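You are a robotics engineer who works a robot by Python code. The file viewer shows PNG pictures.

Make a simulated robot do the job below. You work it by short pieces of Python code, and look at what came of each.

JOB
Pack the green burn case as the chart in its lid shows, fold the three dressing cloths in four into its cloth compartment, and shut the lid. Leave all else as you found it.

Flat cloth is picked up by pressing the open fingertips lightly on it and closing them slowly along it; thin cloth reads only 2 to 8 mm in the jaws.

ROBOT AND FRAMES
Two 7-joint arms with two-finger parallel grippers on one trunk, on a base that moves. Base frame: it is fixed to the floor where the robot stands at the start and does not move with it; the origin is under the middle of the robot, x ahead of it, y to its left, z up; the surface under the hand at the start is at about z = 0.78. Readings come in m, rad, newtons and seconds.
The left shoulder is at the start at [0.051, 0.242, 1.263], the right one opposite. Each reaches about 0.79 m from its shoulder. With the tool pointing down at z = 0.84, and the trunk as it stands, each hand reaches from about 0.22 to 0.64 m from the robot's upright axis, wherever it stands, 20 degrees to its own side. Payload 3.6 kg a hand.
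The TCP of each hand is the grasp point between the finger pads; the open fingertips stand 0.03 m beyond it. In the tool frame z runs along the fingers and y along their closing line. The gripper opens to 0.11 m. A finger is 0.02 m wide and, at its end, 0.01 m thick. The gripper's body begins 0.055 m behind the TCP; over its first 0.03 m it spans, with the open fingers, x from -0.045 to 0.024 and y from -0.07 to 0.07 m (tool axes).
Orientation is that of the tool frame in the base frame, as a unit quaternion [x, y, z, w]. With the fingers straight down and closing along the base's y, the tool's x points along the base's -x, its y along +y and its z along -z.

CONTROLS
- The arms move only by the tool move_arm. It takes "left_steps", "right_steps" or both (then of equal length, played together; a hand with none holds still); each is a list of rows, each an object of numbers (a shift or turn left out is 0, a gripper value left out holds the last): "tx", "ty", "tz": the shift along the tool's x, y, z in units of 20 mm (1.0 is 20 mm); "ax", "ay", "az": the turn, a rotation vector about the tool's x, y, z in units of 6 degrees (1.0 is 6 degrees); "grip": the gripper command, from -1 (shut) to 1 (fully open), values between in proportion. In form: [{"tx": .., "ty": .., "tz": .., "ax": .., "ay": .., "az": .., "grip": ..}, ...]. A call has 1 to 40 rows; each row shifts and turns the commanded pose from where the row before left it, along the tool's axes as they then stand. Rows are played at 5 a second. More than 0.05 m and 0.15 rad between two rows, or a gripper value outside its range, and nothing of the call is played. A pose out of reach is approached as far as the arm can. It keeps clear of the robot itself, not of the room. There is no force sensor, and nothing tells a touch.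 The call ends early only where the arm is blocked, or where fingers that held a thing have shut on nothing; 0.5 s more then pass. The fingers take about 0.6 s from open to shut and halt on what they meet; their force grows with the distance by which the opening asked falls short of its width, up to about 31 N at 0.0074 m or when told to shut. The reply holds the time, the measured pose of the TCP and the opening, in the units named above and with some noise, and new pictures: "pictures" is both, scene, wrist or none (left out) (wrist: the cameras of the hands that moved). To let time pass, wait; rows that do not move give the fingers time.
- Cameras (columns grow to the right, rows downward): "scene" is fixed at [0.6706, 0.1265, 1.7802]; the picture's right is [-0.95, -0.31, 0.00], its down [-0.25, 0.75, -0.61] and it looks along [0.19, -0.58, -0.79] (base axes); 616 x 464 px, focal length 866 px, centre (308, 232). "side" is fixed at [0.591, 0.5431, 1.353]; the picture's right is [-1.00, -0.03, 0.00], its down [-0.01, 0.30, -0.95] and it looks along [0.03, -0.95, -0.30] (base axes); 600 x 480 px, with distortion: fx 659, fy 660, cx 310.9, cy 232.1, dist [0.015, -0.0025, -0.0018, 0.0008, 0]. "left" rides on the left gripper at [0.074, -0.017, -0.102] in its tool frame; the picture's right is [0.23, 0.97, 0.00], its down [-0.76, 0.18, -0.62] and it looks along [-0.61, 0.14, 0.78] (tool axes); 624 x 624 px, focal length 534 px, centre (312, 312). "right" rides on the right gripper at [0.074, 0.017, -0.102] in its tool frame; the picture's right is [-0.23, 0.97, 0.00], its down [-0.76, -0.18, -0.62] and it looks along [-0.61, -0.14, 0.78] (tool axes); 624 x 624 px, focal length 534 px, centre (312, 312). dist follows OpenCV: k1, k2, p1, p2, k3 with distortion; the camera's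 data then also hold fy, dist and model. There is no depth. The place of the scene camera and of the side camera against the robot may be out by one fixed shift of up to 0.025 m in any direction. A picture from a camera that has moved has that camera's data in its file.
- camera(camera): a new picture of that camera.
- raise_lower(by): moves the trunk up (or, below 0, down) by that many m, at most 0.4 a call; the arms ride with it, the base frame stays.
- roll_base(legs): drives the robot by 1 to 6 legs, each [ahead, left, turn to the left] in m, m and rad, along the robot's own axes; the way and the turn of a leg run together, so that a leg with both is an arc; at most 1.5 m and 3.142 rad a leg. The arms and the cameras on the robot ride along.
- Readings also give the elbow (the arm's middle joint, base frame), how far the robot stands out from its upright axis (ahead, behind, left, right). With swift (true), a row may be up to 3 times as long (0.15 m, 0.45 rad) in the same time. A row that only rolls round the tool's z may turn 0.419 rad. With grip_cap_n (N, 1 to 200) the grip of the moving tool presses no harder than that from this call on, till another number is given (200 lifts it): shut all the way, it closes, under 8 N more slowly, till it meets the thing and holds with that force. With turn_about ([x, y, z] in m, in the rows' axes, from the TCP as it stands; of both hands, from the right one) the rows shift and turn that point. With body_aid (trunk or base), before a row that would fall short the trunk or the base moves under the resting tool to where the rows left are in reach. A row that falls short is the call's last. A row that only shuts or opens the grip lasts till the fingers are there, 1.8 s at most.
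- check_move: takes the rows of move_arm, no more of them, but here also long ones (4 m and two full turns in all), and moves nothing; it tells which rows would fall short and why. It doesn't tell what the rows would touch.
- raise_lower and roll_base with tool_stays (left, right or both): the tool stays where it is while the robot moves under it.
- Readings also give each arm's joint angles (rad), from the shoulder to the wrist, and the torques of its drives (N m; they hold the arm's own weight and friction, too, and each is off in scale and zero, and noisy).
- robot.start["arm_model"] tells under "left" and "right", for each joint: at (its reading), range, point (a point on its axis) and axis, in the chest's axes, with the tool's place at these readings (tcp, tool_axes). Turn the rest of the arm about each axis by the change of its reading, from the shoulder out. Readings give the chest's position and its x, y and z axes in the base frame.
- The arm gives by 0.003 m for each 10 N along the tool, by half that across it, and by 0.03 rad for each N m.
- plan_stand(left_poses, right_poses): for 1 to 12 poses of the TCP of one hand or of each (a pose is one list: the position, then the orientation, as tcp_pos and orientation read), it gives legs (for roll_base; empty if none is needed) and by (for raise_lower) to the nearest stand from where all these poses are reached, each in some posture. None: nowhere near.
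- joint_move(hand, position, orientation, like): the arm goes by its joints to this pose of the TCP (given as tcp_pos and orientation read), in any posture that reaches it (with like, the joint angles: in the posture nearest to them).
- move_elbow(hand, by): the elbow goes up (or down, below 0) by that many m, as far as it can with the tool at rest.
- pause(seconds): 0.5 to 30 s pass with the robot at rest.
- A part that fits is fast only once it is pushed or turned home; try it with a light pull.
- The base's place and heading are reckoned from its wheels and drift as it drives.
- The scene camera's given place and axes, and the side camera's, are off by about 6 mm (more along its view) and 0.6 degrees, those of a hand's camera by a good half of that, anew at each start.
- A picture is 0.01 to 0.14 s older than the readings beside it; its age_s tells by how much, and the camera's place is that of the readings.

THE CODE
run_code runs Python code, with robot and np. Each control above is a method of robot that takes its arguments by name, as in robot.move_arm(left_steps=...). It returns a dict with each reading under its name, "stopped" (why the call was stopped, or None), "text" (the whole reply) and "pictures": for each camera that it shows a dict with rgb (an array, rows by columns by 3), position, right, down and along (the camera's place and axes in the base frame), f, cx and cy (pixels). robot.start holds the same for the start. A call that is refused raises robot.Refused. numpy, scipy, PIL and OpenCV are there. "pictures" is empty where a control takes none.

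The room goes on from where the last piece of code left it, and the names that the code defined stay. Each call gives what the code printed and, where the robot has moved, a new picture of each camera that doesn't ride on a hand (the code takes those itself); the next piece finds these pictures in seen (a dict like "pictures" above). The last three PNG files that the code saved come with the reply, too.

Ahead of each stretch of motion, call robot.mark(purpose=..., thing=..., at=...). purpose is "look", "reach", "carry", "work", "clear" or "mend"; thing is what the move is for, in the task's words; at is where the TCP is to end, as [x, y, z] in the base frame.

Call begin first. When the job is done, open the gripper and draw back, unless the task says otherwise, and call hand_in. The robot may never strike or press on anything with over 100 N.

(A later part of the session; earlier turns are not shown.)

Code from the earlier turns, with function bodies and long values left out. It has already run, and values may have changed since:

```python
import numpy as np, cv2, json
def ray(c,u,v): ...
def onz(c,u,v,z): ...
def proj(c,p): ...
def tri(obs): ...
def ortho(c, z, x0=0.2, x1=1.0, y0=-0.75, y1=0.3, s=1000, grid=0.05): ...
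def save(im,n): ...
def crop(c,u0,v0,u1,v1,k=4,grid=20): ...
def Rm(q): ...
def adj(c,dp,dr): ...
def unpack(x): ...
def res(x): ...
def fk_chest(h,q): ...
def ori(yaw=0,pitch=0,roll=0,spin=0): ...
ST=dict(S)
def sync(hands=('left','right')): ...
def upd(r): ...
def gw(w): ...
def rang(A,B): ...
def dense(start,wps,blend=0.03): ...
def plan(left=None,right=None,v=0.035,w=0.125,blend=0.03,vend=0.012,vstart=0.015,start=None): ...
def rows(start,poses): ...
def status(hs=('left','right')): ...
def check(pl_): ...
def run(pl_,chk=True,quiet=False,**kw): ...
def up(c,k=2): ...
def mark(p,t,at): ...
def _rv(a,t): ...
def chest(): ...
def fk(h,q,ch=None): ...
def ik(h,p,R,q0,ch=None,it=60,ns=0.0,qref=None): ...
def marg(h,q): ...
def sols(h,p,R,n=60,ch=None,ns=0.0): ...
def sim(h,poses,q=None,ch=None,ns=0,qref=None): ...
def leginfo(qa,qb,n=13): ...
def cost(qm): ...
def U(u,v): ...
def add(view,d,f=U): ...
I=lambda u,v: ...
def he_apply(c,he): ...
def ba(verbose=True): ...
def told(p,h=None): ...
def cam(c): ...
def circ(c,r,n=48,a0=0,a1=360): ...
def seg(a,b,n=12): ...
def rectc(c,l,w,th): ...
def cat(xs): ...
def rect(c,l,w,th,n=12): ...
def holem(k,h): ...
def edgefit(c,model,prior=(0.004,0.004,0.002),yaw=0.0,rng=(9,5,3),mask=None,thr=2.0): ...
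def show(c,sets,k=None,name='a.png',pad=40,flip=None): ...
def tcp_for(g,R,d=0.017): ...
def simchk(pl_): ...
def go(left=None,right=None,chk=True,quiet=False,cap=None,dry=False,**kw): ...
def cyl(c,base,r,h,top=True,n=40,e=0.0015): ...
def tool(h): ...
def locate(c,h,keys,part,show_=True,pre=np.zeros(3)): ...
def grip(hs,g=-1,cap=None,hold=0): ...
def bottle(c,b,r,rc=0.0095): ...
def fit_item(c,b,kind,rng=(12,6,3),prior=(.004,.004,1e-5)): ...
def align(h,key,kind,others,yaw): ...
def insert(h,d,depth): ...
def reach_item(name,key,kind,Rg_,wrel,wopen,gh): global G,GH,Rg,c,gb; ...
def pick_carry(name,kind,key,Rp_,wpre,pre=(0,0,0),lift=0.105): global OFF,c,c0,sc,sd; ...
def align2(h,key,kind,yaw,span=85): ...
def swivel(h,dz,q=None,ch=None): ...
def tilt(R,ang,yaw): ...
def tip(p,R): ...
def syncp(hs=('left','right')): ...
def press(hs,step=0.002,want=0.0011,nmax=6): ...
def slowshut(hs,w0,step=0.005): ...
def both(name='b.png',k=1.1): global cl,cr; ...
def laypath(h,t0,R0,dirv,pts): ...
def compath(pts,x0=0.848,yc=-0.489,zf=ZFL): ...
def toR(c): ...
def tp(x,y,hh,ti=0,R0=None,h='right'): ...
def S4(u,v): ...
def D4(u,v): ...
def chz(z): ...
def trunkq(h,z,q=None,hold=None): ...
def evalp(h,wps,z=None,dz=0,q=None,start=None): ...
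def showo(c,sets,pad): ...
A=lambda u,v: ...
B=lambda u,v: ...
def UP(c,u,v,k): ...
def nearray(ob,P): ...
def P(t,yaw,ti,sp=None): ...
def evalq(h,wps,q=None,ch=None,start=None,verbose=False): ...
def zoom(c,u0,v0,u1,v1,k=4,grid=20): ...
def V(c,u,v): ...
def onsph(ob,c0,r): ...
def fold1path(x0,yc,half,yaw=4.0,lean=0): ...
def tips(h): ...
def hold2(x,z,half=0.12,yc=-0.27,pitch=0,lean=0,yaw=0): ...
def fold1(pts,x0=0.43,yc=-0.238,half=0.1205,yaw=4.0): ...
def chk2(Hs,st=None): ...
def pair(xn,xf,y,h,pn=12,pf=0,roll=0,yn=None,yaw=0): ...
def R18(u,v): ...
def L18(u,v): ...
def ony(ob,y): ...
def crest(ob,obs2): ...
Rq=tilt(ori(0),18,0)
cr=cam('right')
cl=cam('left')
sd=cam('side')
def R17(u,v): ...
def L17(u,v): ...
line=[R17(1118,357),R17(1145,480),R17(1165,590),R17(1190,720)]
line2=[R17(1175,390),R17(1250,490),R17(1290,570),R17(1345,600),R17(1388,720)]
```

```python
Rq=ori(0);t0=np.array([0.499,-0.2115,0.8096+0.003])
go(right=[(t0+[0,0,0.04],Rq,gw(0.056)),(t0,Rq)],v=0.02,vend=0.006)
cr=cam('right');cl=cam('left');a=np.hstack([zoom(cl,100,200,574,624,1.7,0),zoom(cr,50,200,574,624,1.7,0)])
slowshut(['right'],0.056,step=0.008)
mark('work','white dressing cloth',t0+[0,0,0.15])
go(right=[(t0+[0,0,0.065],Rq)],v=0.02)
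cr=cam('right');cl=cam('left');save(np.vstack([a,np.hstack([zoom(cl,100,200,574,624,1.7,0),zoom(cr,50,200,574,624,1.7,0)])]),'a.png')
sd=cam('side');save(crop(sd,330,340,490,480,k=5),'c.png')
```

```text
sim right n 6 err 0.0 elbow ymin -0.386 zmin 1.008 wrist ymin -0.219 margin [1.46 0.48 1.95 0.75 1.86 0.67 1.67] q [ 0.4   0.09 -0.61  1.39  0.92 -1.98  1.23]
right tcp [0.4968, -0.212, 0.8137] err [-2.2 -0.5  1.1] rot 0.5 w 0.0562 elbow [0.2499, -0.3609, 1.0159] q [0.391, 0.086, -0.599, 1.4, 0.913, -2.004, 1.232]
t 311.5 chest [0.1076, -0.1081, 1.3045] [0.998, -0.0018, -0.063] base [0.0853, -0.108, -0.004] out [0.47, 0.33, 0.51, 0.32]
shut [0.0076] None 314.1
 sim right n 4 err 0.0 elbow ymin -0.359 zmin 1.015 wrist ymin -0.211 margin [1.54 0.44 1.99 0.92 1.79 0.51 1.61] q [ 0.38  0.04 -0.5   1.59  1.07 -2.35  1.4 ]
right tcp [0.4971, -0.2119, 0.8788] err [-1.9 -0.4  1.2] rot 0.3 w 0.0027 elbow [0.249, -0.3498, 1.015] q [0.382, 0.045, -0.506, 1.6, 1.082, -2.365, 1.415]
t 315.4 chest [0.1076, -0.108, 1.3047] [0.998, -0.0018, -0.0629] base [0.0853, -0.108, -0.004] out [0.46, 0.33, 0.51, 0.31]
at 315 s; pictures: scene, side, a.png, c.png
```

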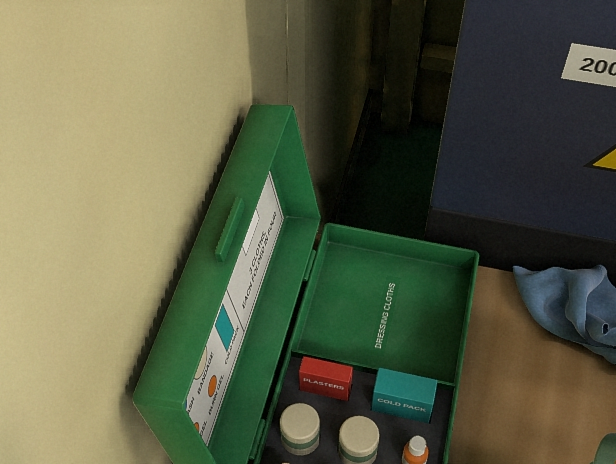

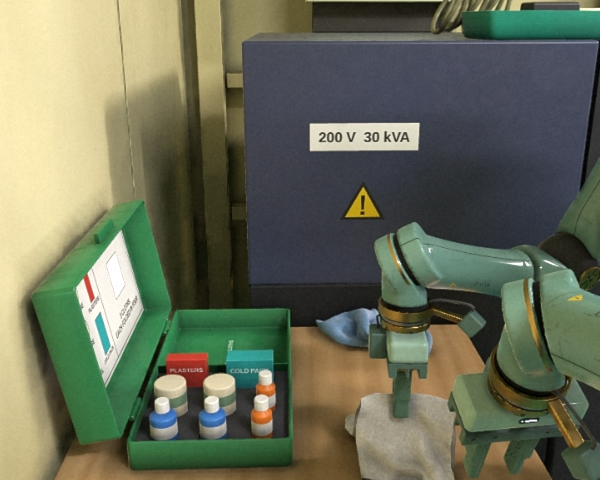

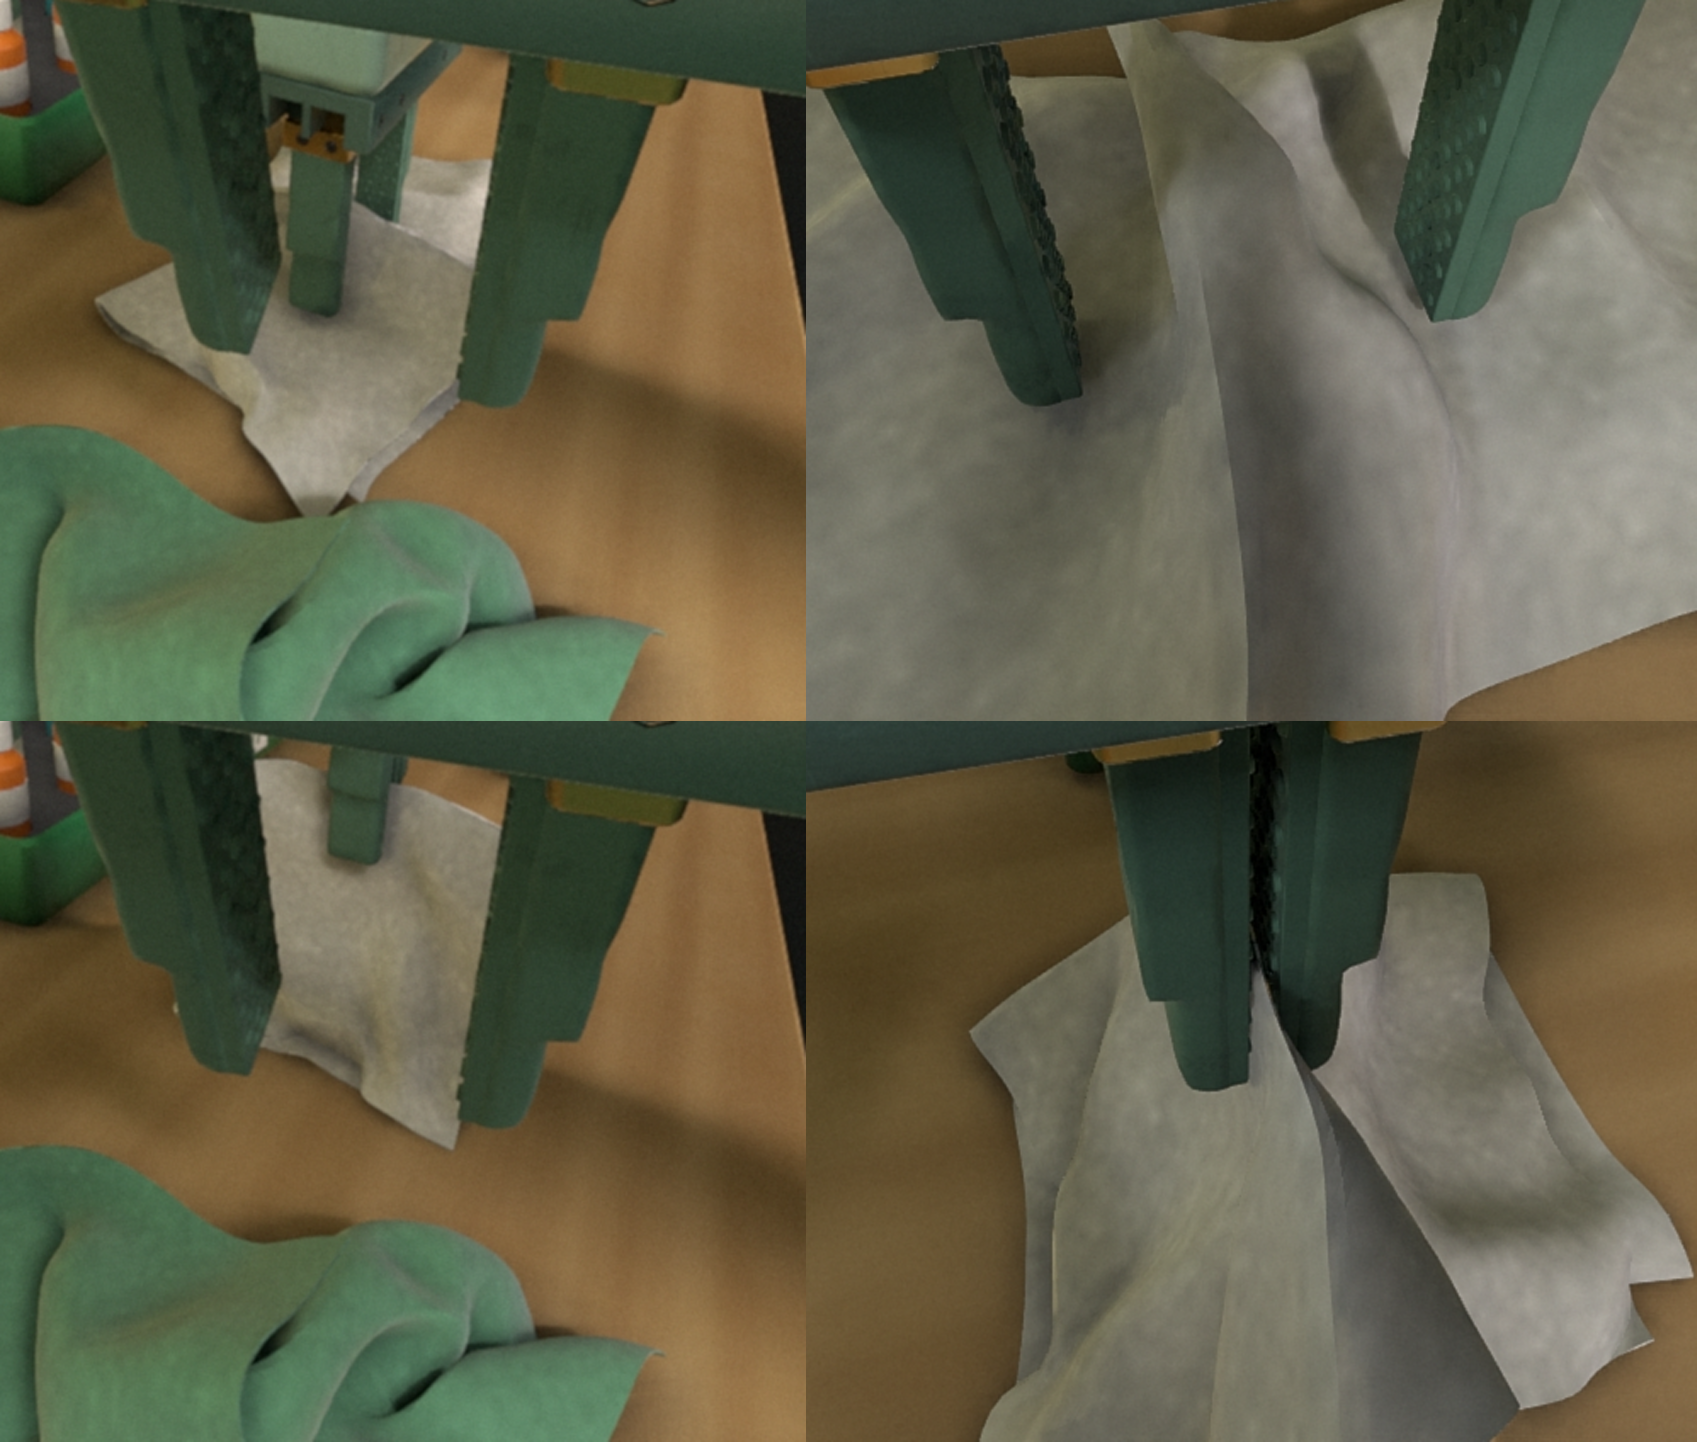

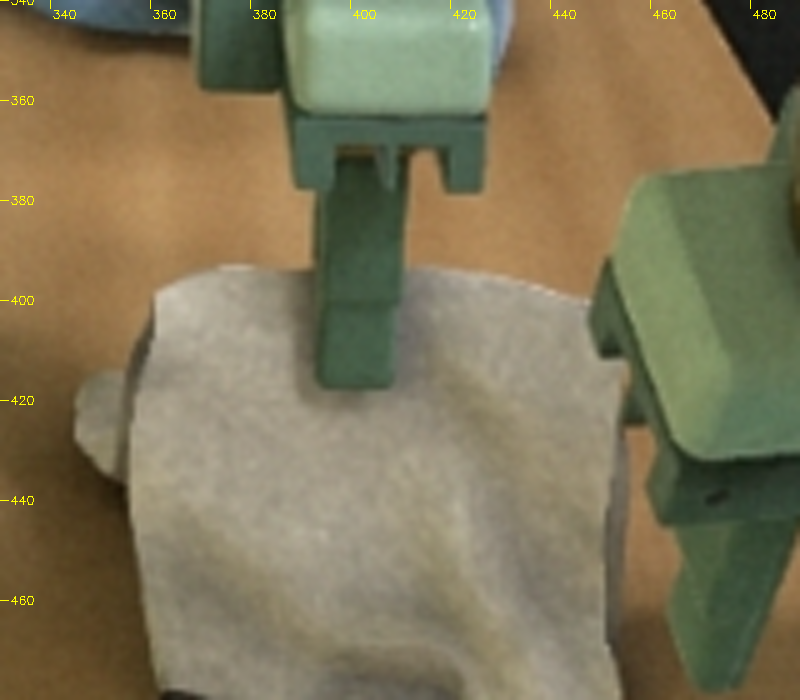

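```python
def trunk_sim(h,q,z0,z1):
    p,R,_,_=fk(h,q,chz(z0));E=[]
    for zz in np.linspace(z0,z1,14): q,e,pts=ik(h,p,R,q,chz(zz));E.append((e,pts[3][1],pts[3][2],marg(h,q).min()))
    E=np.array(E);print('  trunk',h,'err',E[:,0].max().round(4),'elbow y',E[:,1].min().round(3),'z',E[:,2].min().round(3),'marg',E[:,3].min().round(2),q.round(2));return q
Wr1=[P([0.505,-0.22,0.925],5,0),P([0.57,-0.27,0.94],60,0)]
Wl1=[P([0.47,0.0,0.95],-80,18),P([0.55,0.02,0.97],-80,10)]
qr=evalq('right',Wr1);ql=evalq('left',Wl1)
for z in (1.10,1.07,1.045):
  for dz in (0,0.04,0.08):
    print(z,dz);q=swivel('right',dz,qr) if dz else qr
    q=trunk_sim('right',q,1.305,z)
    if dz==0: trunk_sim('left',ql,1.305,z)
    st={'right':[Wr1[-1][0],Wr1[-1][1],-1]}
    Wc=[tp(0.60,-0.40,0.145,-12),tp(0.615,-0.485,0.115,-20),tp(0.67,-0.489,0.095,-14),tp(0.75,-0.489,0.06,0),tp(0.805,-0.489,0.018,9)]
    evalq('right',Wc,q,chz(z),st)
```

```text
right err 0.0002 elbow min [ 0.252 -0.369  1.017] end [ 0.318 -0.369  1.057] wrist ymin -0.27 marg [1.54 0.39 2.07 0.8  1.24 0.02 1.27] q [ 0.64  0.09 -0.37  1.53  1.51 -2.76  0.56]
left err 0.0 elbow min [0.352 0.294 1.213] end [0.393 0.294 1.26 ] wrist ymin 0.058 marg [1.48 1.03 0.8  0.44 1.   1.49 2.72] q [ 1.49  0.63 -1.75  1.71  1.86 -1.37  0.08]
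1.1 0
  trunk right err 0.0001 elbow y -0.508 z 1.041 marg 0.02 [ 1.55  0.6  -1.03  1.91  2.62 -2.68  1.31]
  trunk left err 0.0 elbow y 0.293 z 1.168 marg 0.48 [ 2.11  0.74 -1.63  2.    2.39 -1.73  0.39]
right err 0.0015 elbow min [ 0.415 -0.563  0.997] end [ 0.49  -0.423  1.054] wrist ymin -0.491 marg [1.36 0.67 1.36 0.16 0.04 0.02 1.65] q [ 1.58  0.27 -0.44  0.19  1.02 -1.64 -1.35]
1.1 0.04
  trunk right err 0.0 elbow y -0.513 z 1.052 marg 0.28 [ 1.6   0.63 -1.09  1.91  2.56 -2.57  1.22]
right err 0.0015 elbow min [ 0.415 -0.563  0.997] end [ 0.49  -0.423  1.054] wrist ymin -0.491 marg [1.36 0.67 1.36 0.16 0.04 0.02 1.65] q [ 1.58  0.27 -0.44  0.19  1.02 -1.64 -1.35]
1.1 0.08
  trunk right err 0.0 elbow y -0.519 z 1.071 marg 0.37 [ 1.67  0.65 -1.19  1.91  2.49 -2.42  1.11]
right err 0.0015 elbow min [ 0.415 -0.563  0.997] end [ 0.49  -0.423  1.054] wrist ymin -0.491 marg [1.32 0.67 1.36 0.16 0.05 0.02 1.65] q [ 1.58  0.27 -0.44  0.19  1.02 -1.64 -1.35]
1.07 0
  trunk right err 0.0001 elbow y -0.513 z 1.04 marg 0.02 [ 1.7   0.63 -1.07  1.93  2.72 -2.66  1.35]
  trunk left err 0.0 elbow y 0.293 z 1.154 marg 0.38 [ 2.22  0.75 -1.6   2.02  2.49 -1.78  0.44]
right err 0.0005 elbow min [ 0.42  -0.574  0.979] end [ 0.484 -0.458  0.987] wrist ymin -0.492 marg [1.15 0.8  1.17 0.58 0.02 0.1  1.73] q [ 1.49  0.39 -0.51  0.62  1.27 -1.94 -1.07]
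1.07 0.04
  trunk right err 0.0 elbow y -0.517 z 1.049 marg 0.2 [ 1.74  0.64 -1.12  1.93  2.67 -2.57  1.27]
right err 0.0005 elbow min [ 0.42  -0.574  0.979] end [ 0.484 -0.458  0.987] wrist ymin -0.492 marg [1.15 0.8  1.17 0.58 0.02 0.11 1.82] q [ 1.49  0.39 -0.51  0.62  1.27 -1.94 -1.07]
1.07 0.08
  trunk right err 0.0 elbow y -0.523 z 1.066 marg 0.26 [ 1.81  0.67 -1.21  1.93  2.6  -2.43  1.16]
right err 0.0005 elbow min [ 0.42  -0.574  0.979] end [ 0.484 -0.458  0.987] wrist ymin -0.492 marg [1.15 0.8  1.17 0.58 0.02 0.11 1.93] q [ 1.49  0.39 -0.51  0.62  1.27 -1.94 -1.07]
1.045 0
  trunk right err 0.0001 elbow y -0.517 z 1.039 marg 0.02 [ 1.82  0.64 -1.1   1.95  2.8  -2.65  1.38]
  trunk left err 0.0 elbow y 0.293 z 1.143 marg 0.29 [ 2.31  0.75 -1.58  2.02  2.57 -1.83  0.47]
right err 0.0036 elbow min [ 0.42  -0.581  0.993] end [ 0.482 -0.502  0.993] wrist ymin -0.492 marg [0.89 0.98 0.9  0.59 0.02 0.17 1.7 ] q [ 1.66  0.58 -1.1   0.78  1.77 -1.85 -0.93]
1.045 0.04
  trunk right err 0.0 elbow y -0.52 z 1.047 marg 0.11 [ 1.86  0.65 -1.15  1.95  2.75 -2.57  1.31]
right err 0.0036 elbow min [ 0.42  -0.581  0.993] end [ 0.482 -0.502  0.993] wrist ymin -0.492 marg [0.89 0.98 0.9  0.59 0.02 0.2  1.78] q [ 1.66  0.58 -1.1   0.78  1.77 -1.85 -0.93]
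1.045 0.08
  trunk right err 0.0 elbow y -0.525 z 1.062 marg 0.17 [ 1.93  0.67 -1.23  1.95  2.69 -2.44  1.2 ]
right err 0.0036 elbow min [ 0.42  -0.581  0.993] end [ 0.482 -0.502  0.993] wrist ymin -0.492 marg [0.89 0.98 0.9  0.59 0.02 0.24 1.89] q [ 1.66  0.58 -1.1   0.78  1.77 -1.85 -0.93]
at 315 s; pictures: none, as the robot has not moved
```

```python
Wr1=[P([0.505,-0.22,0.912],5,0),P([0.56,-0.28,0.925],60,0)]
Wl1=[P([0.47,0.0,0.95],-80,18),P([0.53,0.02,0.97],-80,10)]
qr=evalq('right',Wr1);ql=evalq('left',Wl1)
for z in (1.13,1.11):
    q=trunk_sim('right',qr,1.305,z);trunk_sim('left',ql,1.305,z)
    st={'right':[Wr1[-1][0],Wr1[-1][1],-1]}
    for te in (12,16):
        Wc=[tp(0.60,-0.40,0.14,-5),tp(0.62,-0.485,0.115,-12),tp(0.67,-0.489,0.095,-8),tp(0.75,-0.489,0.06,4),tp(0.805,-0.489,0.018,te)]
        evalq('right',Wc,q,chz(z),st)
mark('carry','white dressing cloth',[0.80,-0.489,0.83])
go(left=Wl1,right=Wr1,v=0.028)
cr=cam('right');cl=cam('left');sd=cam('side');sc=cam('scene')
save(np.hstack([up(cl,1.3),up(cr,1.3)]),'a.png');save(crop(sd,290,290,450,460,k=5),'c.png')
```

```text
right err 0.0001 elbow min [ 0.252 -0.382  1.017] end [ 0.306 -0.382  1.049] wrist ymin -0.28 marg [1.54 0.37 2.08 0.81 1.4  0.03 1.48] q [ 0.59  0.14 -0.38  1.56  1.46 -2.67  0.5 ]
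left err 0.0 elbow min [0.353 0.302 1.214] end [0.388 0.302 1.261] wrist ymin 0.058 marg [1.48 1.06 0.8  0.44 1.04 1.49 2.72] q [ 1.49  0.66 -1.76  1.8   1.83 -1.37  0.15]
  trunk right err 0.0001 elbow y -0.51 z 1.028 marg 0.02 [ 1.34  0.61 -0.95  1.93  2.49 -2.7   1.26]
  trunk left err 0.0 elbow y 0.302 z 1.183 marg 0.45 [ 2.02  0.76 -1.65  2.06  2.29 -1.67  0.4 ]
right err 0.0085 elbow min [ 0.393 -0.557  0.996] end [ 0.47  -0.43   1.052] wrist ymin -0.492 marg [1.41 0.64 1.64 0.02 0.27 0.02 1.52] q [ 1.56  0.24 -0.38  0.06  0.89 -1.42 -1.48]
right err 0.0002 elbow min [ 0.393 -0.557  0.996] end [ 0.461 -0.44   1.029] wrist ymin -0.493 marg [1.61 0.72 1.64 0.44 0.27 0.02 1.68] q [ 1.35  0.32 -0.34  0.47  0.97 -1.57 -1.33]
  trunk right err 0.0002 elbow y -0.516 z 1.027 marg 0.02 [ 1.44  0.63 -0.99  1.96  2.56 -2.68  1.29]
  trunk left err 0.0 elbow y 0.302 z 1.174 marg 0.44 [ 2.08  0.77 -1.63  2.08  2.35 -1.7   0.43]
right err 0.0002 elbow min [ 0.399 -0.566  0.978] end [ 0.476 -0.435  1.029] wrist ymin -0.492 marg [1.52 0.7  1.61 0.37 0.19 0.02 1.71] q [ 1.45  0.3  -0.32  0.4   0.96 -1.68 -1.3 ]
right err 0.0002 elbow min [ 0.399 -0.566  0.979] end [ 0.459 -0.449  0.992] wrist ymin -0.493 marg [1.55 0.74 1.61 0.58 0.19 0.02 1.78] q [ 1.31  0.34 -0.27  0.67  0.99 -1.74 -1.22]
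 sim left n 11 err 0.0002 elbow ymin 0.303 zmin 1.212 wrist ymin 0.058 margin [1.48 1.06 0.8  0.44 1.04 1.49 2.72] q [ 1.49  0.66 -1.76  1.8   1.82 -1.37  0.15]
 sim right n 11 err 0.0002 elbow ymin -0.382 zmin 1.017 wrist ymin -0.28 margin [1.54 0.37 2.08 0.81 1.4  0.03 1.47] q [ 0.59  0.14 -0.38  1.56  1.46 -2.67  0.5 ]
left tcp [0.5281, 0.0252, 0.9998] err [-1.   0.1  0.3] rot 0.3 w 0.0327 elbow [0.387, 0.304, 1.2601] q [1.489, 0.668, -1.752, 1.805, 1.827, -1.374, 0.152]
right tcp [0.5588, -0.2804, 0.9558] err [-1.2 -0.4  0.8] rot 0.5 w 0.0027 elbow [0.3249, -0.4331, 1.0748] q [0.702, 0.325, -0.642, 1.571, 1.588, -2.457, 0.553]
t 318.0 chest [0.1078, -0.1084, 1.3041] [0.998, -0.0017, -0.0634] base [0.0853, -0.108, -0.004] out [0.54, 0.33, 0.48, 0.4]
at 319 s; pictures: scene, side, a.png, c.png
```

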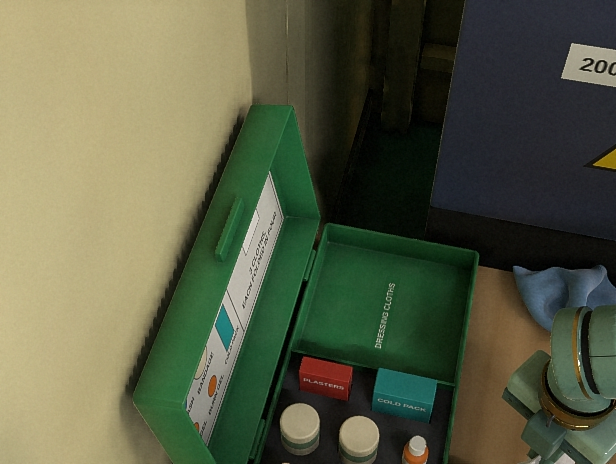

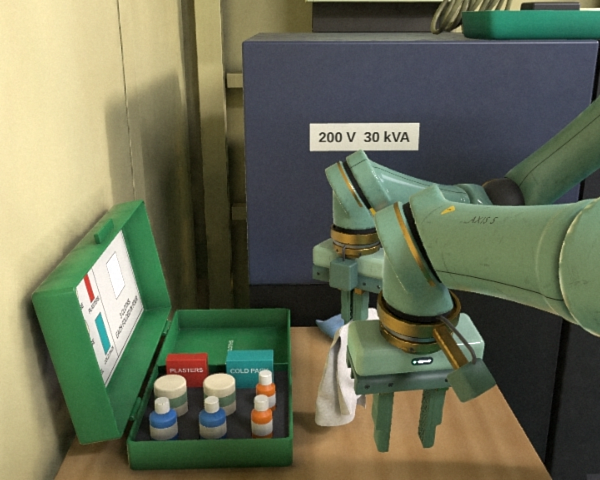

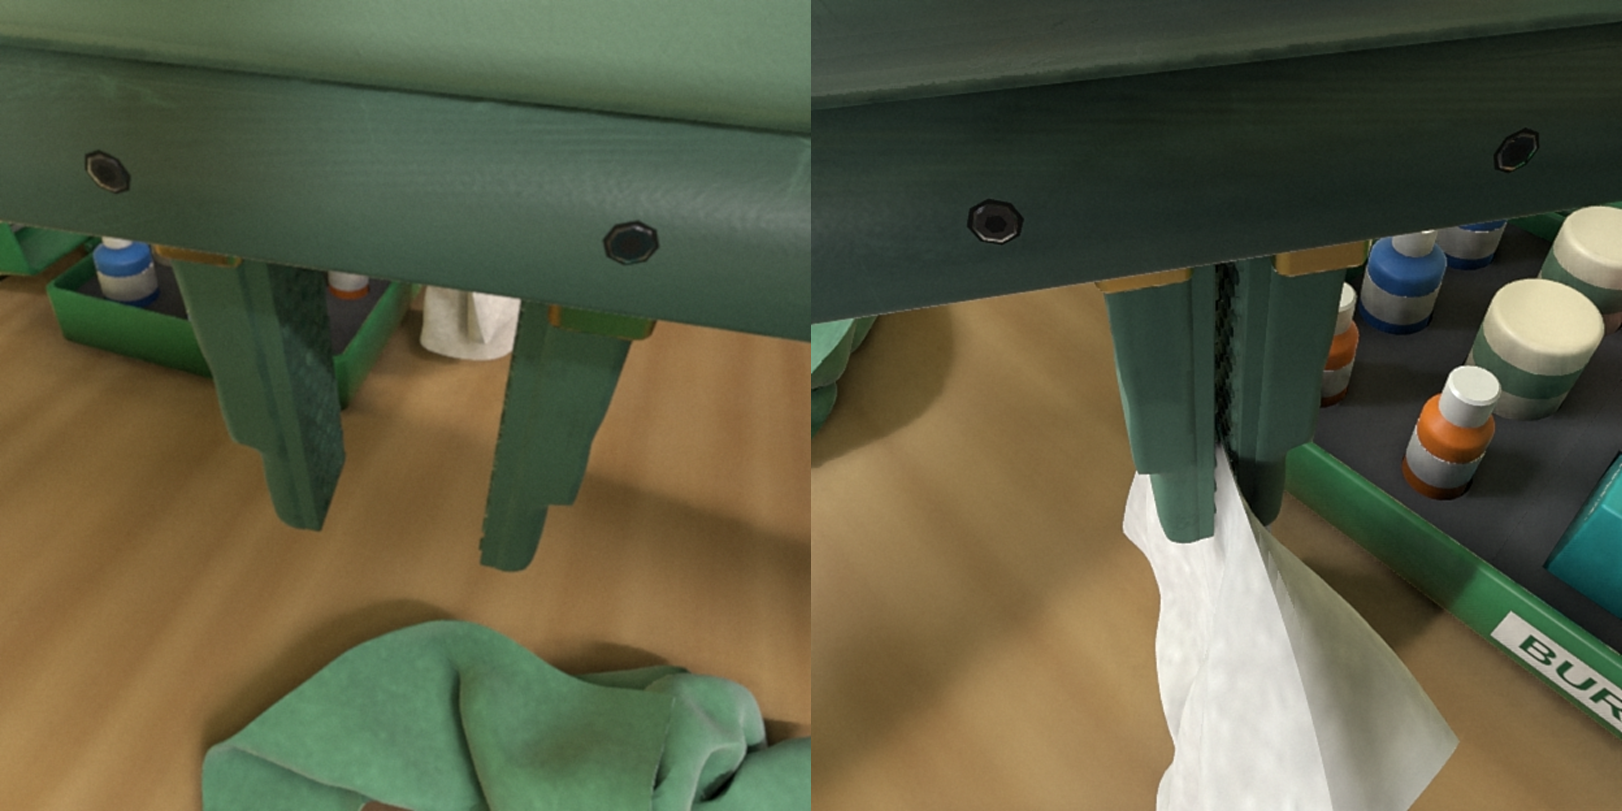

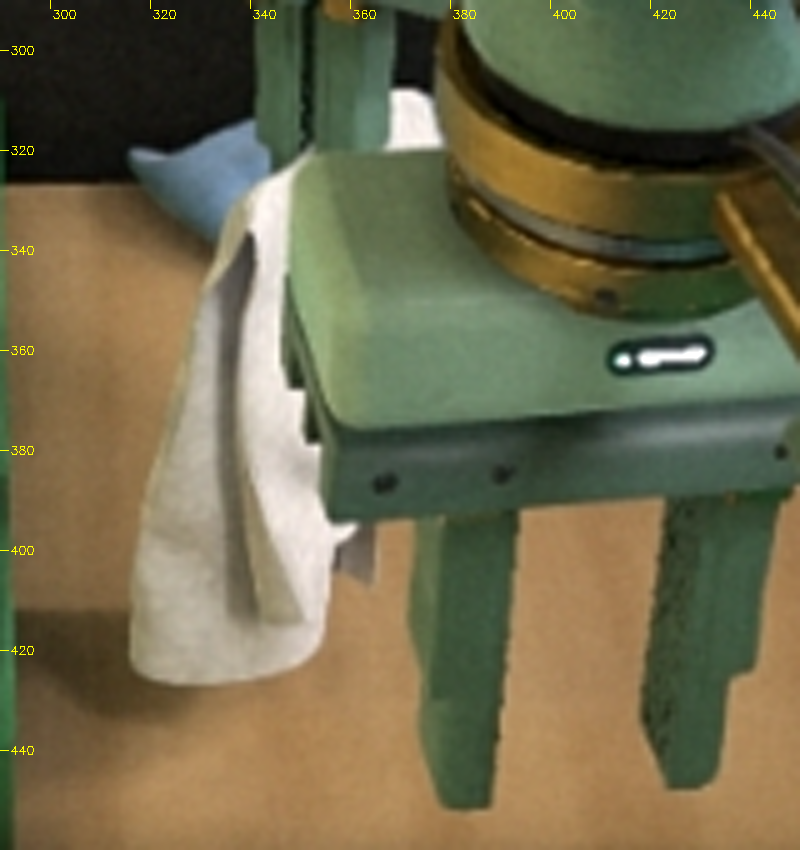

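```python
r=upd(robot.raise_lower(by=1.12-ST['chest position'][2],tool_stays='both'));print(r['stopped']);status();syncp()
Wc=[tp(0.595,-0.40,0.14,-5),tp(0.612,-0.485,0.118,-12),tp(0.67,-0.489,0.095,-8),tp(0.735,-0.489,0.068,2)]
go(right=Wc+[tp(0.805,-0.489,0.018,14)],dry=True)
```

```text
None
left tcp [0.5275, 0.0246, 1.0003] err [-1.6 -0.5  0.8] rot 0.2 w 0.0327 elbow [0.4178, 0.3272, 1.182] q [2.053, 0.761, -1.653, 2.072, 2.316, -1.674, 0.414]
right tcp [0.558, -0.2802, 0.9567] err [-2.  -0.2  1.7] rot 0.4 w 0.0027 elbow [0.4319, -0.517, 1.04] q [1.422, 0.642, -1.025, 1.946, 2.473, -2.599, 1.208]
t 322.4 chest [0.1606, -0.1084, 1.1226] [0.9774, -0.0017, -0.2112] base [0.0853, -0.108, -0.004] out [0.54, 0.33, 0.5, 0.48]
 sim right n 15 err 0.0002 elbow ymin -0.565 zmin 0.989 wrist ymin -0.493 margin [1.55 0.71 1.58 0.35 0.24 0.02 1.66] q [ 1.42  0.31 -0.35  0.38  0.96 -1.59 -1.34]
every row is in reach
at 323 s; pictures: scene, side
```

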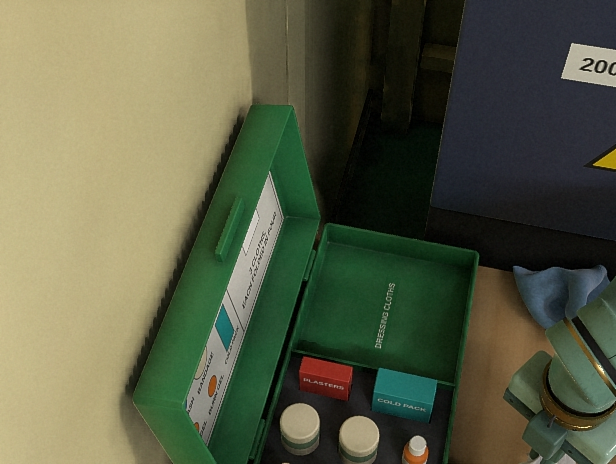

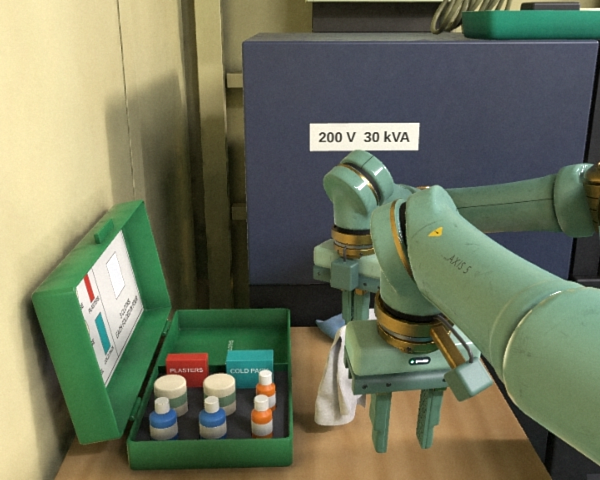

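```python
Wc=[tp(0.60,-0.40,0.145,-5),tp(0.618,-0.485,0.132,-12),tp(0.665,-0.489,0.098,-9),tp(0.735,-0.489,0.068,2)]
go(right=Wc,v=[0.035,0.03,0.02,0.02],blend=0.02)
sc=cam('scene');sd=cam('side');cr=cam('right');save(up(cr,1.6),'b.png')
save(np.hstack([crop(sc,340,190,540,390,k=4),crop(sd,170,230,370,430,k=4)]),'a.png')
```

```text
sim right n 15 err 0.0002 elbow ymin -0.565 zmin 0.991 wrist ymin -0.49 margin [1.56 0.76 1.58 0.59 0.24 0.02 1.89] q [ 1.26  0.36 -0.2   0.88  1.28 -2.39 -0.83]
right tcp [0.7328, -0.4905, 0.8766] err [-1.2 -1.4 -1. ] rot 0.3 w 0.0027 elbow [0.4388, -0.511, 1.043] q [1.447, 0.616, -0.96, 0.895, 1.787, -2.056, -0.789]
t 326.2 chest [0.1619, -0.1084, 1.1206] [0.9769, -0.0017, -0.2137] base [0.0853, -0.108, -0.004] out [0.71, 0.33, 0.5, 0.48]
at 326 s; pictures: scene, side, b.png, a.png
```

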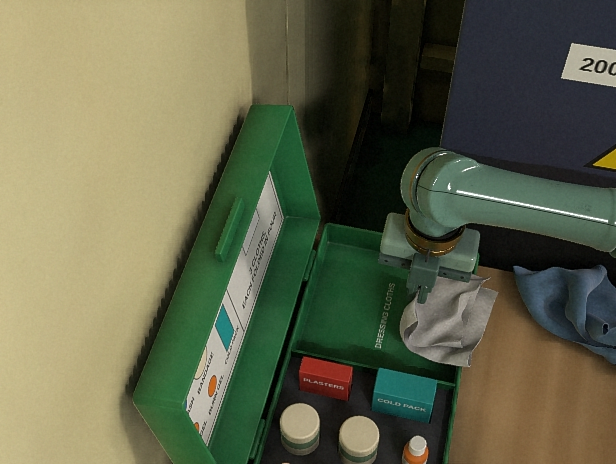

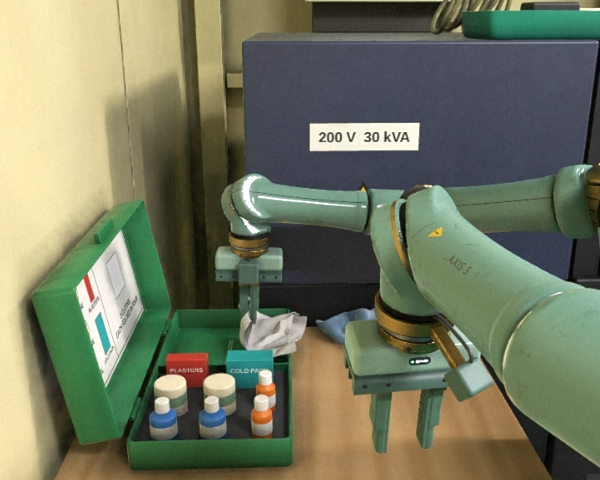

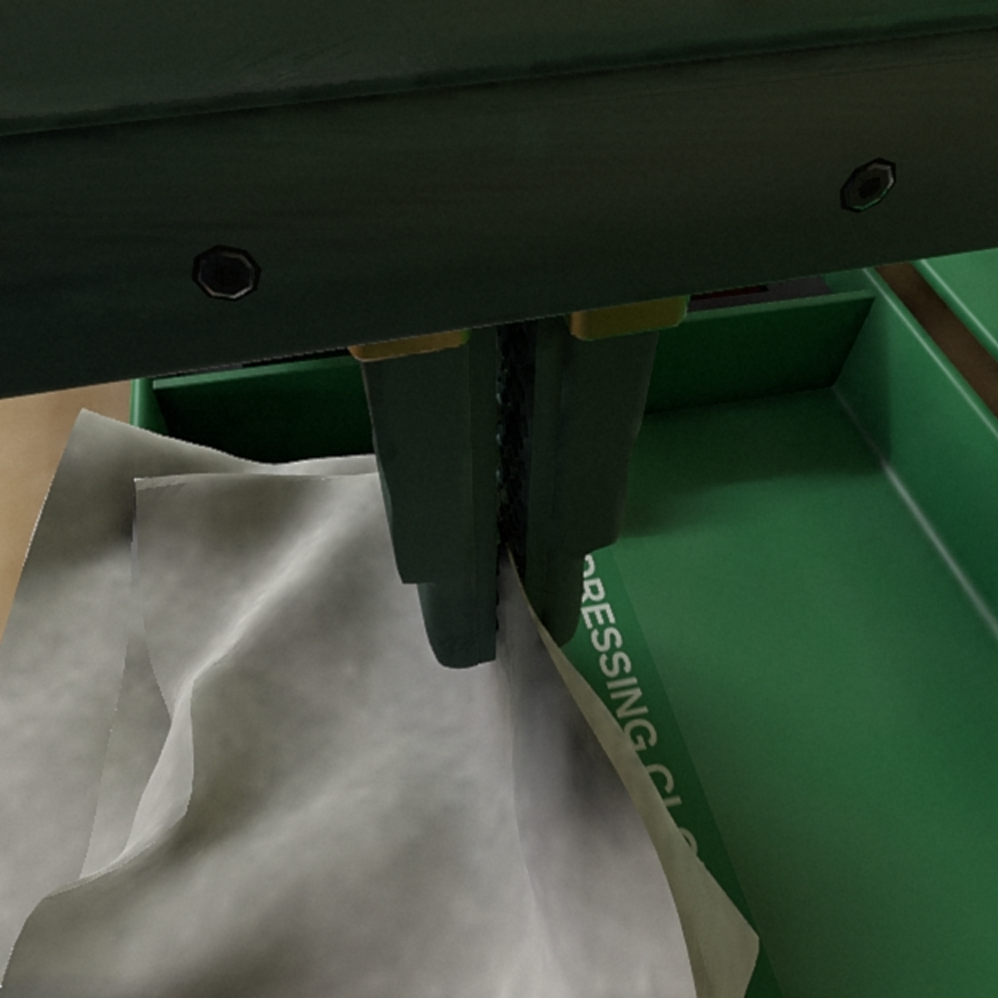

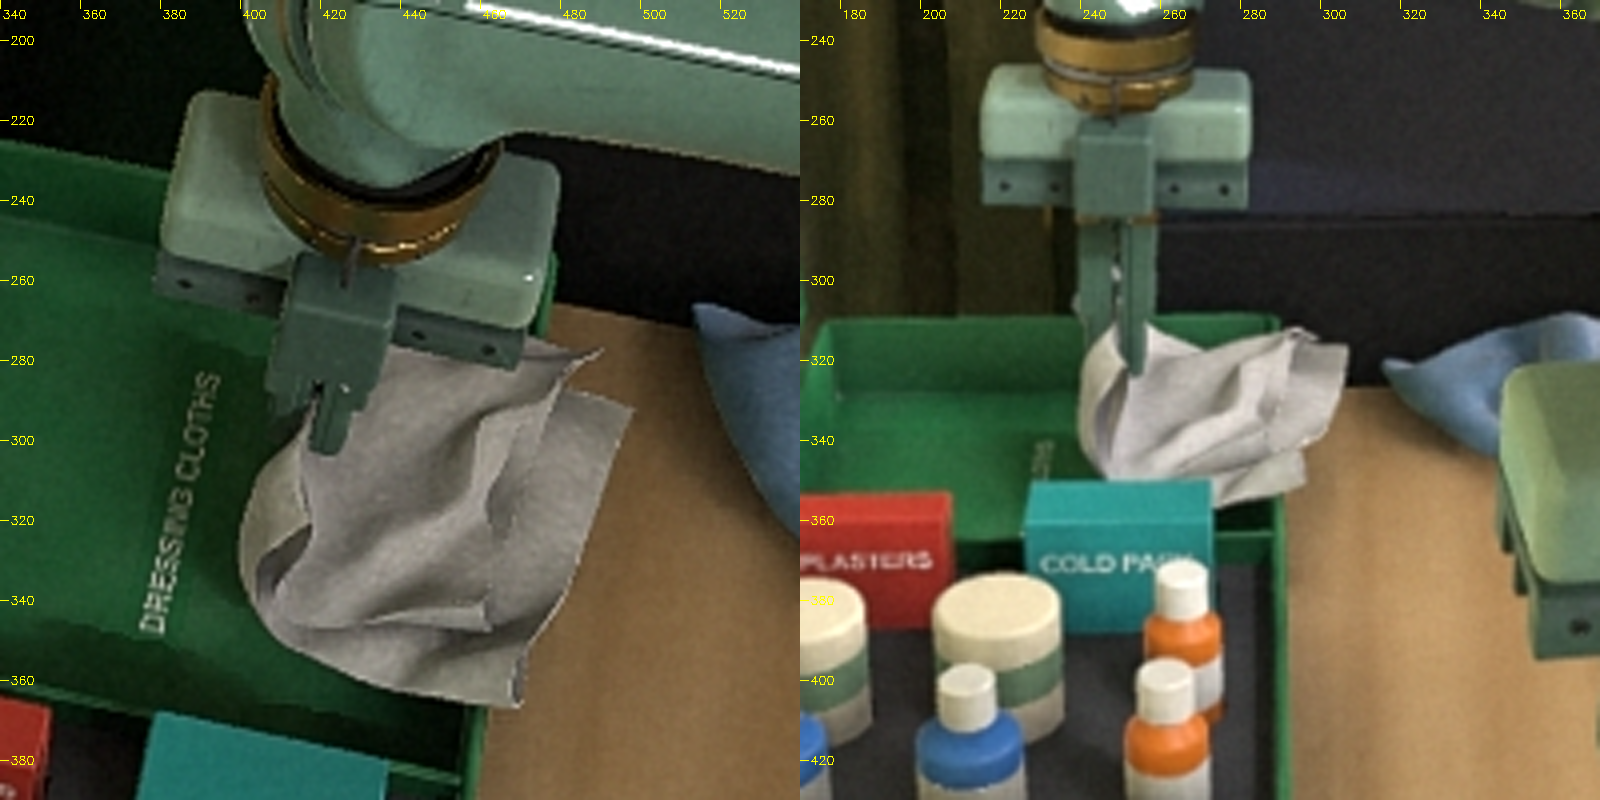

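```python
Wc=[tp(0.775,-0.487,0.05,8),tp(0.807,-0.486,0.02,14)]
go(right=Wc,v=0.02,blend=0.02)
sc=cam('scene');sd=cam('side');cr=cam('right');save(up(cr,1.6),'b.png')
save(np.hstack([crop(sc,310,200,490,380,k=4),crop(sd,150,230,330,410,k=4)]),'a.png')
```

```text
sim right n 5 err 0.0002 elbow ymin -0.501 zmin 1.043 wrist ymin -0.49 margin [1.48 0.8  1.62 0.38 1.15 0.89 1.74] q [ 1.49  0.4  -0.95  0.41  1.47 -1.51 -1.27]
right tcp [0.7989, -0.4869, 0.8281] err [-0.9 -0.4 -0.6] rot 0.5 w 0.0027 elbow [0.4681, -0.4511, 1.045] q [1.484, 0.403, -0.942, 0.433, 1.47, -1.522, -1.246]
t 327.8 chest [0.162, -0.1082, 1.1205] [0.9769, -0.0018, -0.2138] base [0.0853, -0.108, -0.004] out [0.76, 0.33, 0.5, 0.48]
at 328 s; pictures: scene, side, b.png, a.png
```

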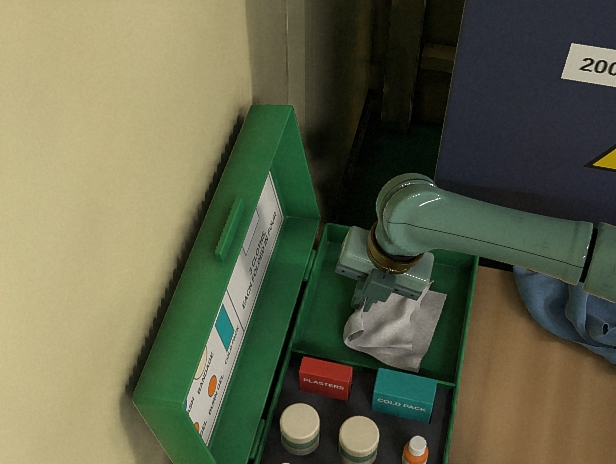

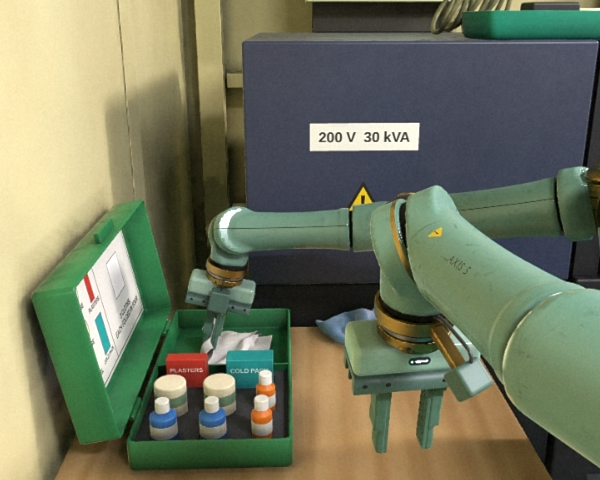

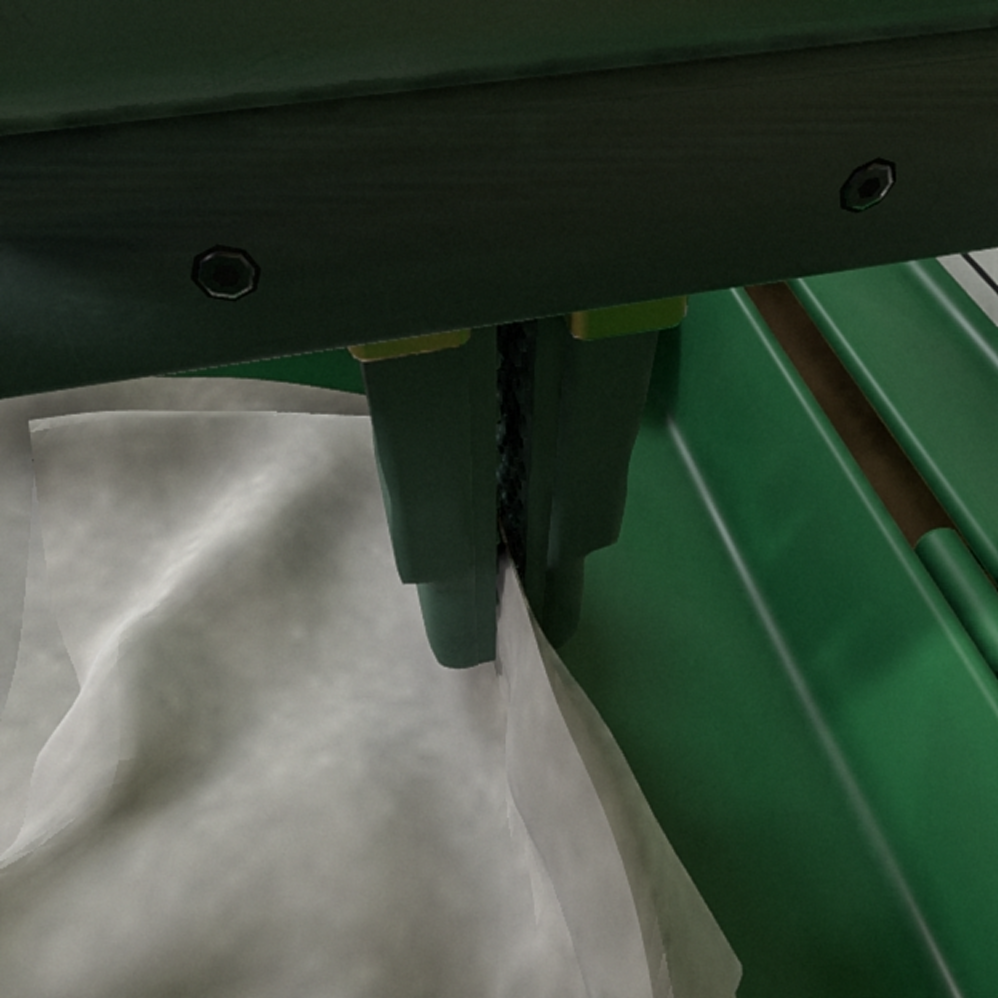

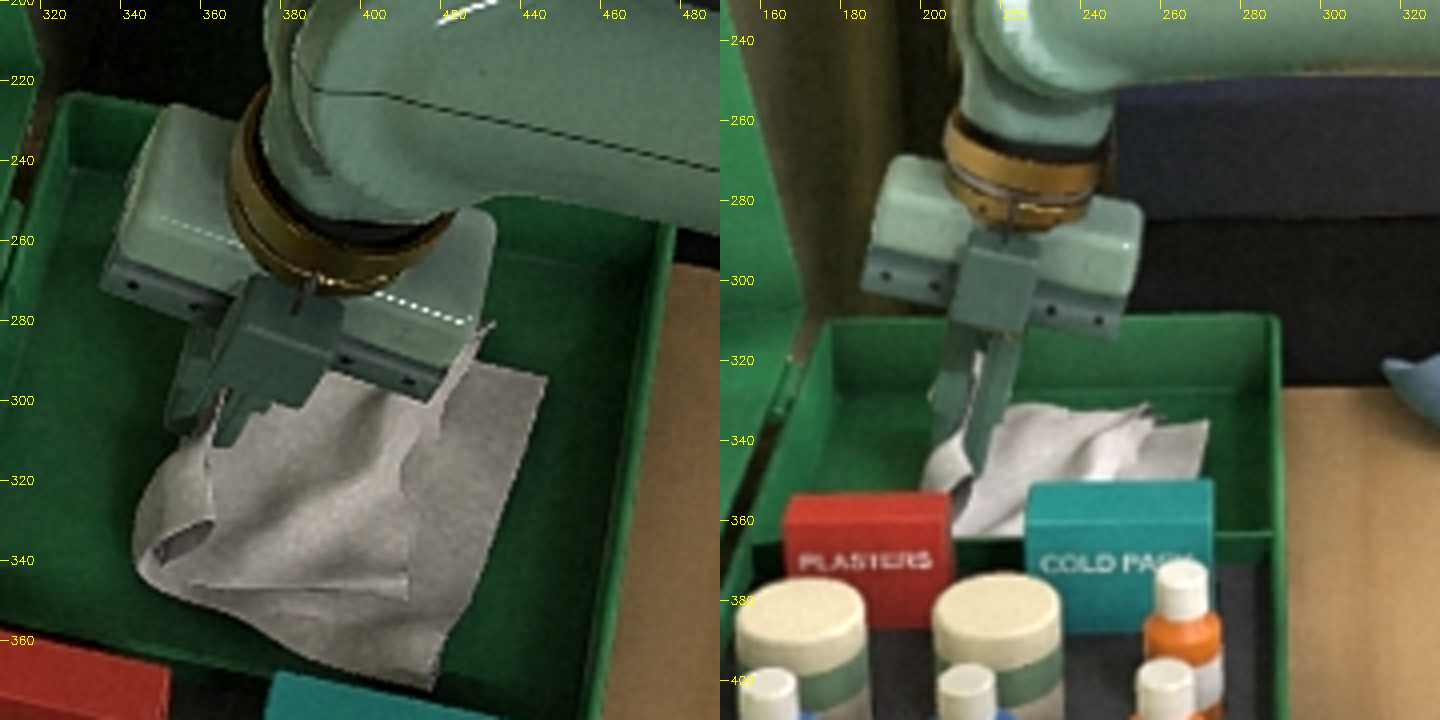

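```python
Wc=[tp(0.812,-0.486,0.028,16)+(gw(0.016),),tp(0.845,-0.486,0.03,27),tp(0.835,-0.486,0.085,27)]
go(right=Wc,dry=True)
mark('clear','white dressing cloth',Wc[-1][0])
grip('right',gw(0.014))
go(right=Wc,v=0.015,blend=0.01)
sc=cam('scene');sd=cam('side');cr=cam('right');save(up(cr,1.6),'b.png')
save(np.hstack([crop(sc,310,200,490,380,k=4),crop(sd,150,230,330,410,k=4)]),'a.png')
```

```text
sim right n 5 err 0.0001 elbow ymin -0.498 zmin 1.033 wrist ymin -0.493 margin [1.5  0.84 1.63 0.47 1.41 1.4  1.73] q [ 1.45  0.57 -0.93  0.79  1.44 -1.44 -1.13]
every row is in reach
grip [0.0137] t 328.7 None
 sim right n 7 err 0.0002 elbow ymin -0.498 zmin 1.032 wrist ymin -0.493 margin [1.5  0.84 1.63 0.47 1.4  1.39 1.72] q [ 1.45  0.57 -0.93  0.8   1.44 -1.44 -1.12]
right tcp [0.8211, -0.4881, 0.8903] err [-0.3 -1.1 -1. ] rot 0.6 w 0.0167 elbow [0.447, -0.497, 1.042] q [1.449, 0.56, -0.908, 0.791, 1.431, -1.454, -1.119]
t 330.4 chest [0.162, -0.1083, 1.1205] [0.9769, -0.0017, -0.2138] base [0.0853, -0.108, -0.004] out [0.77, 0.33, 0.5, 0.48]
at 330 s; pictures: scene, side, b.png, a.png
```

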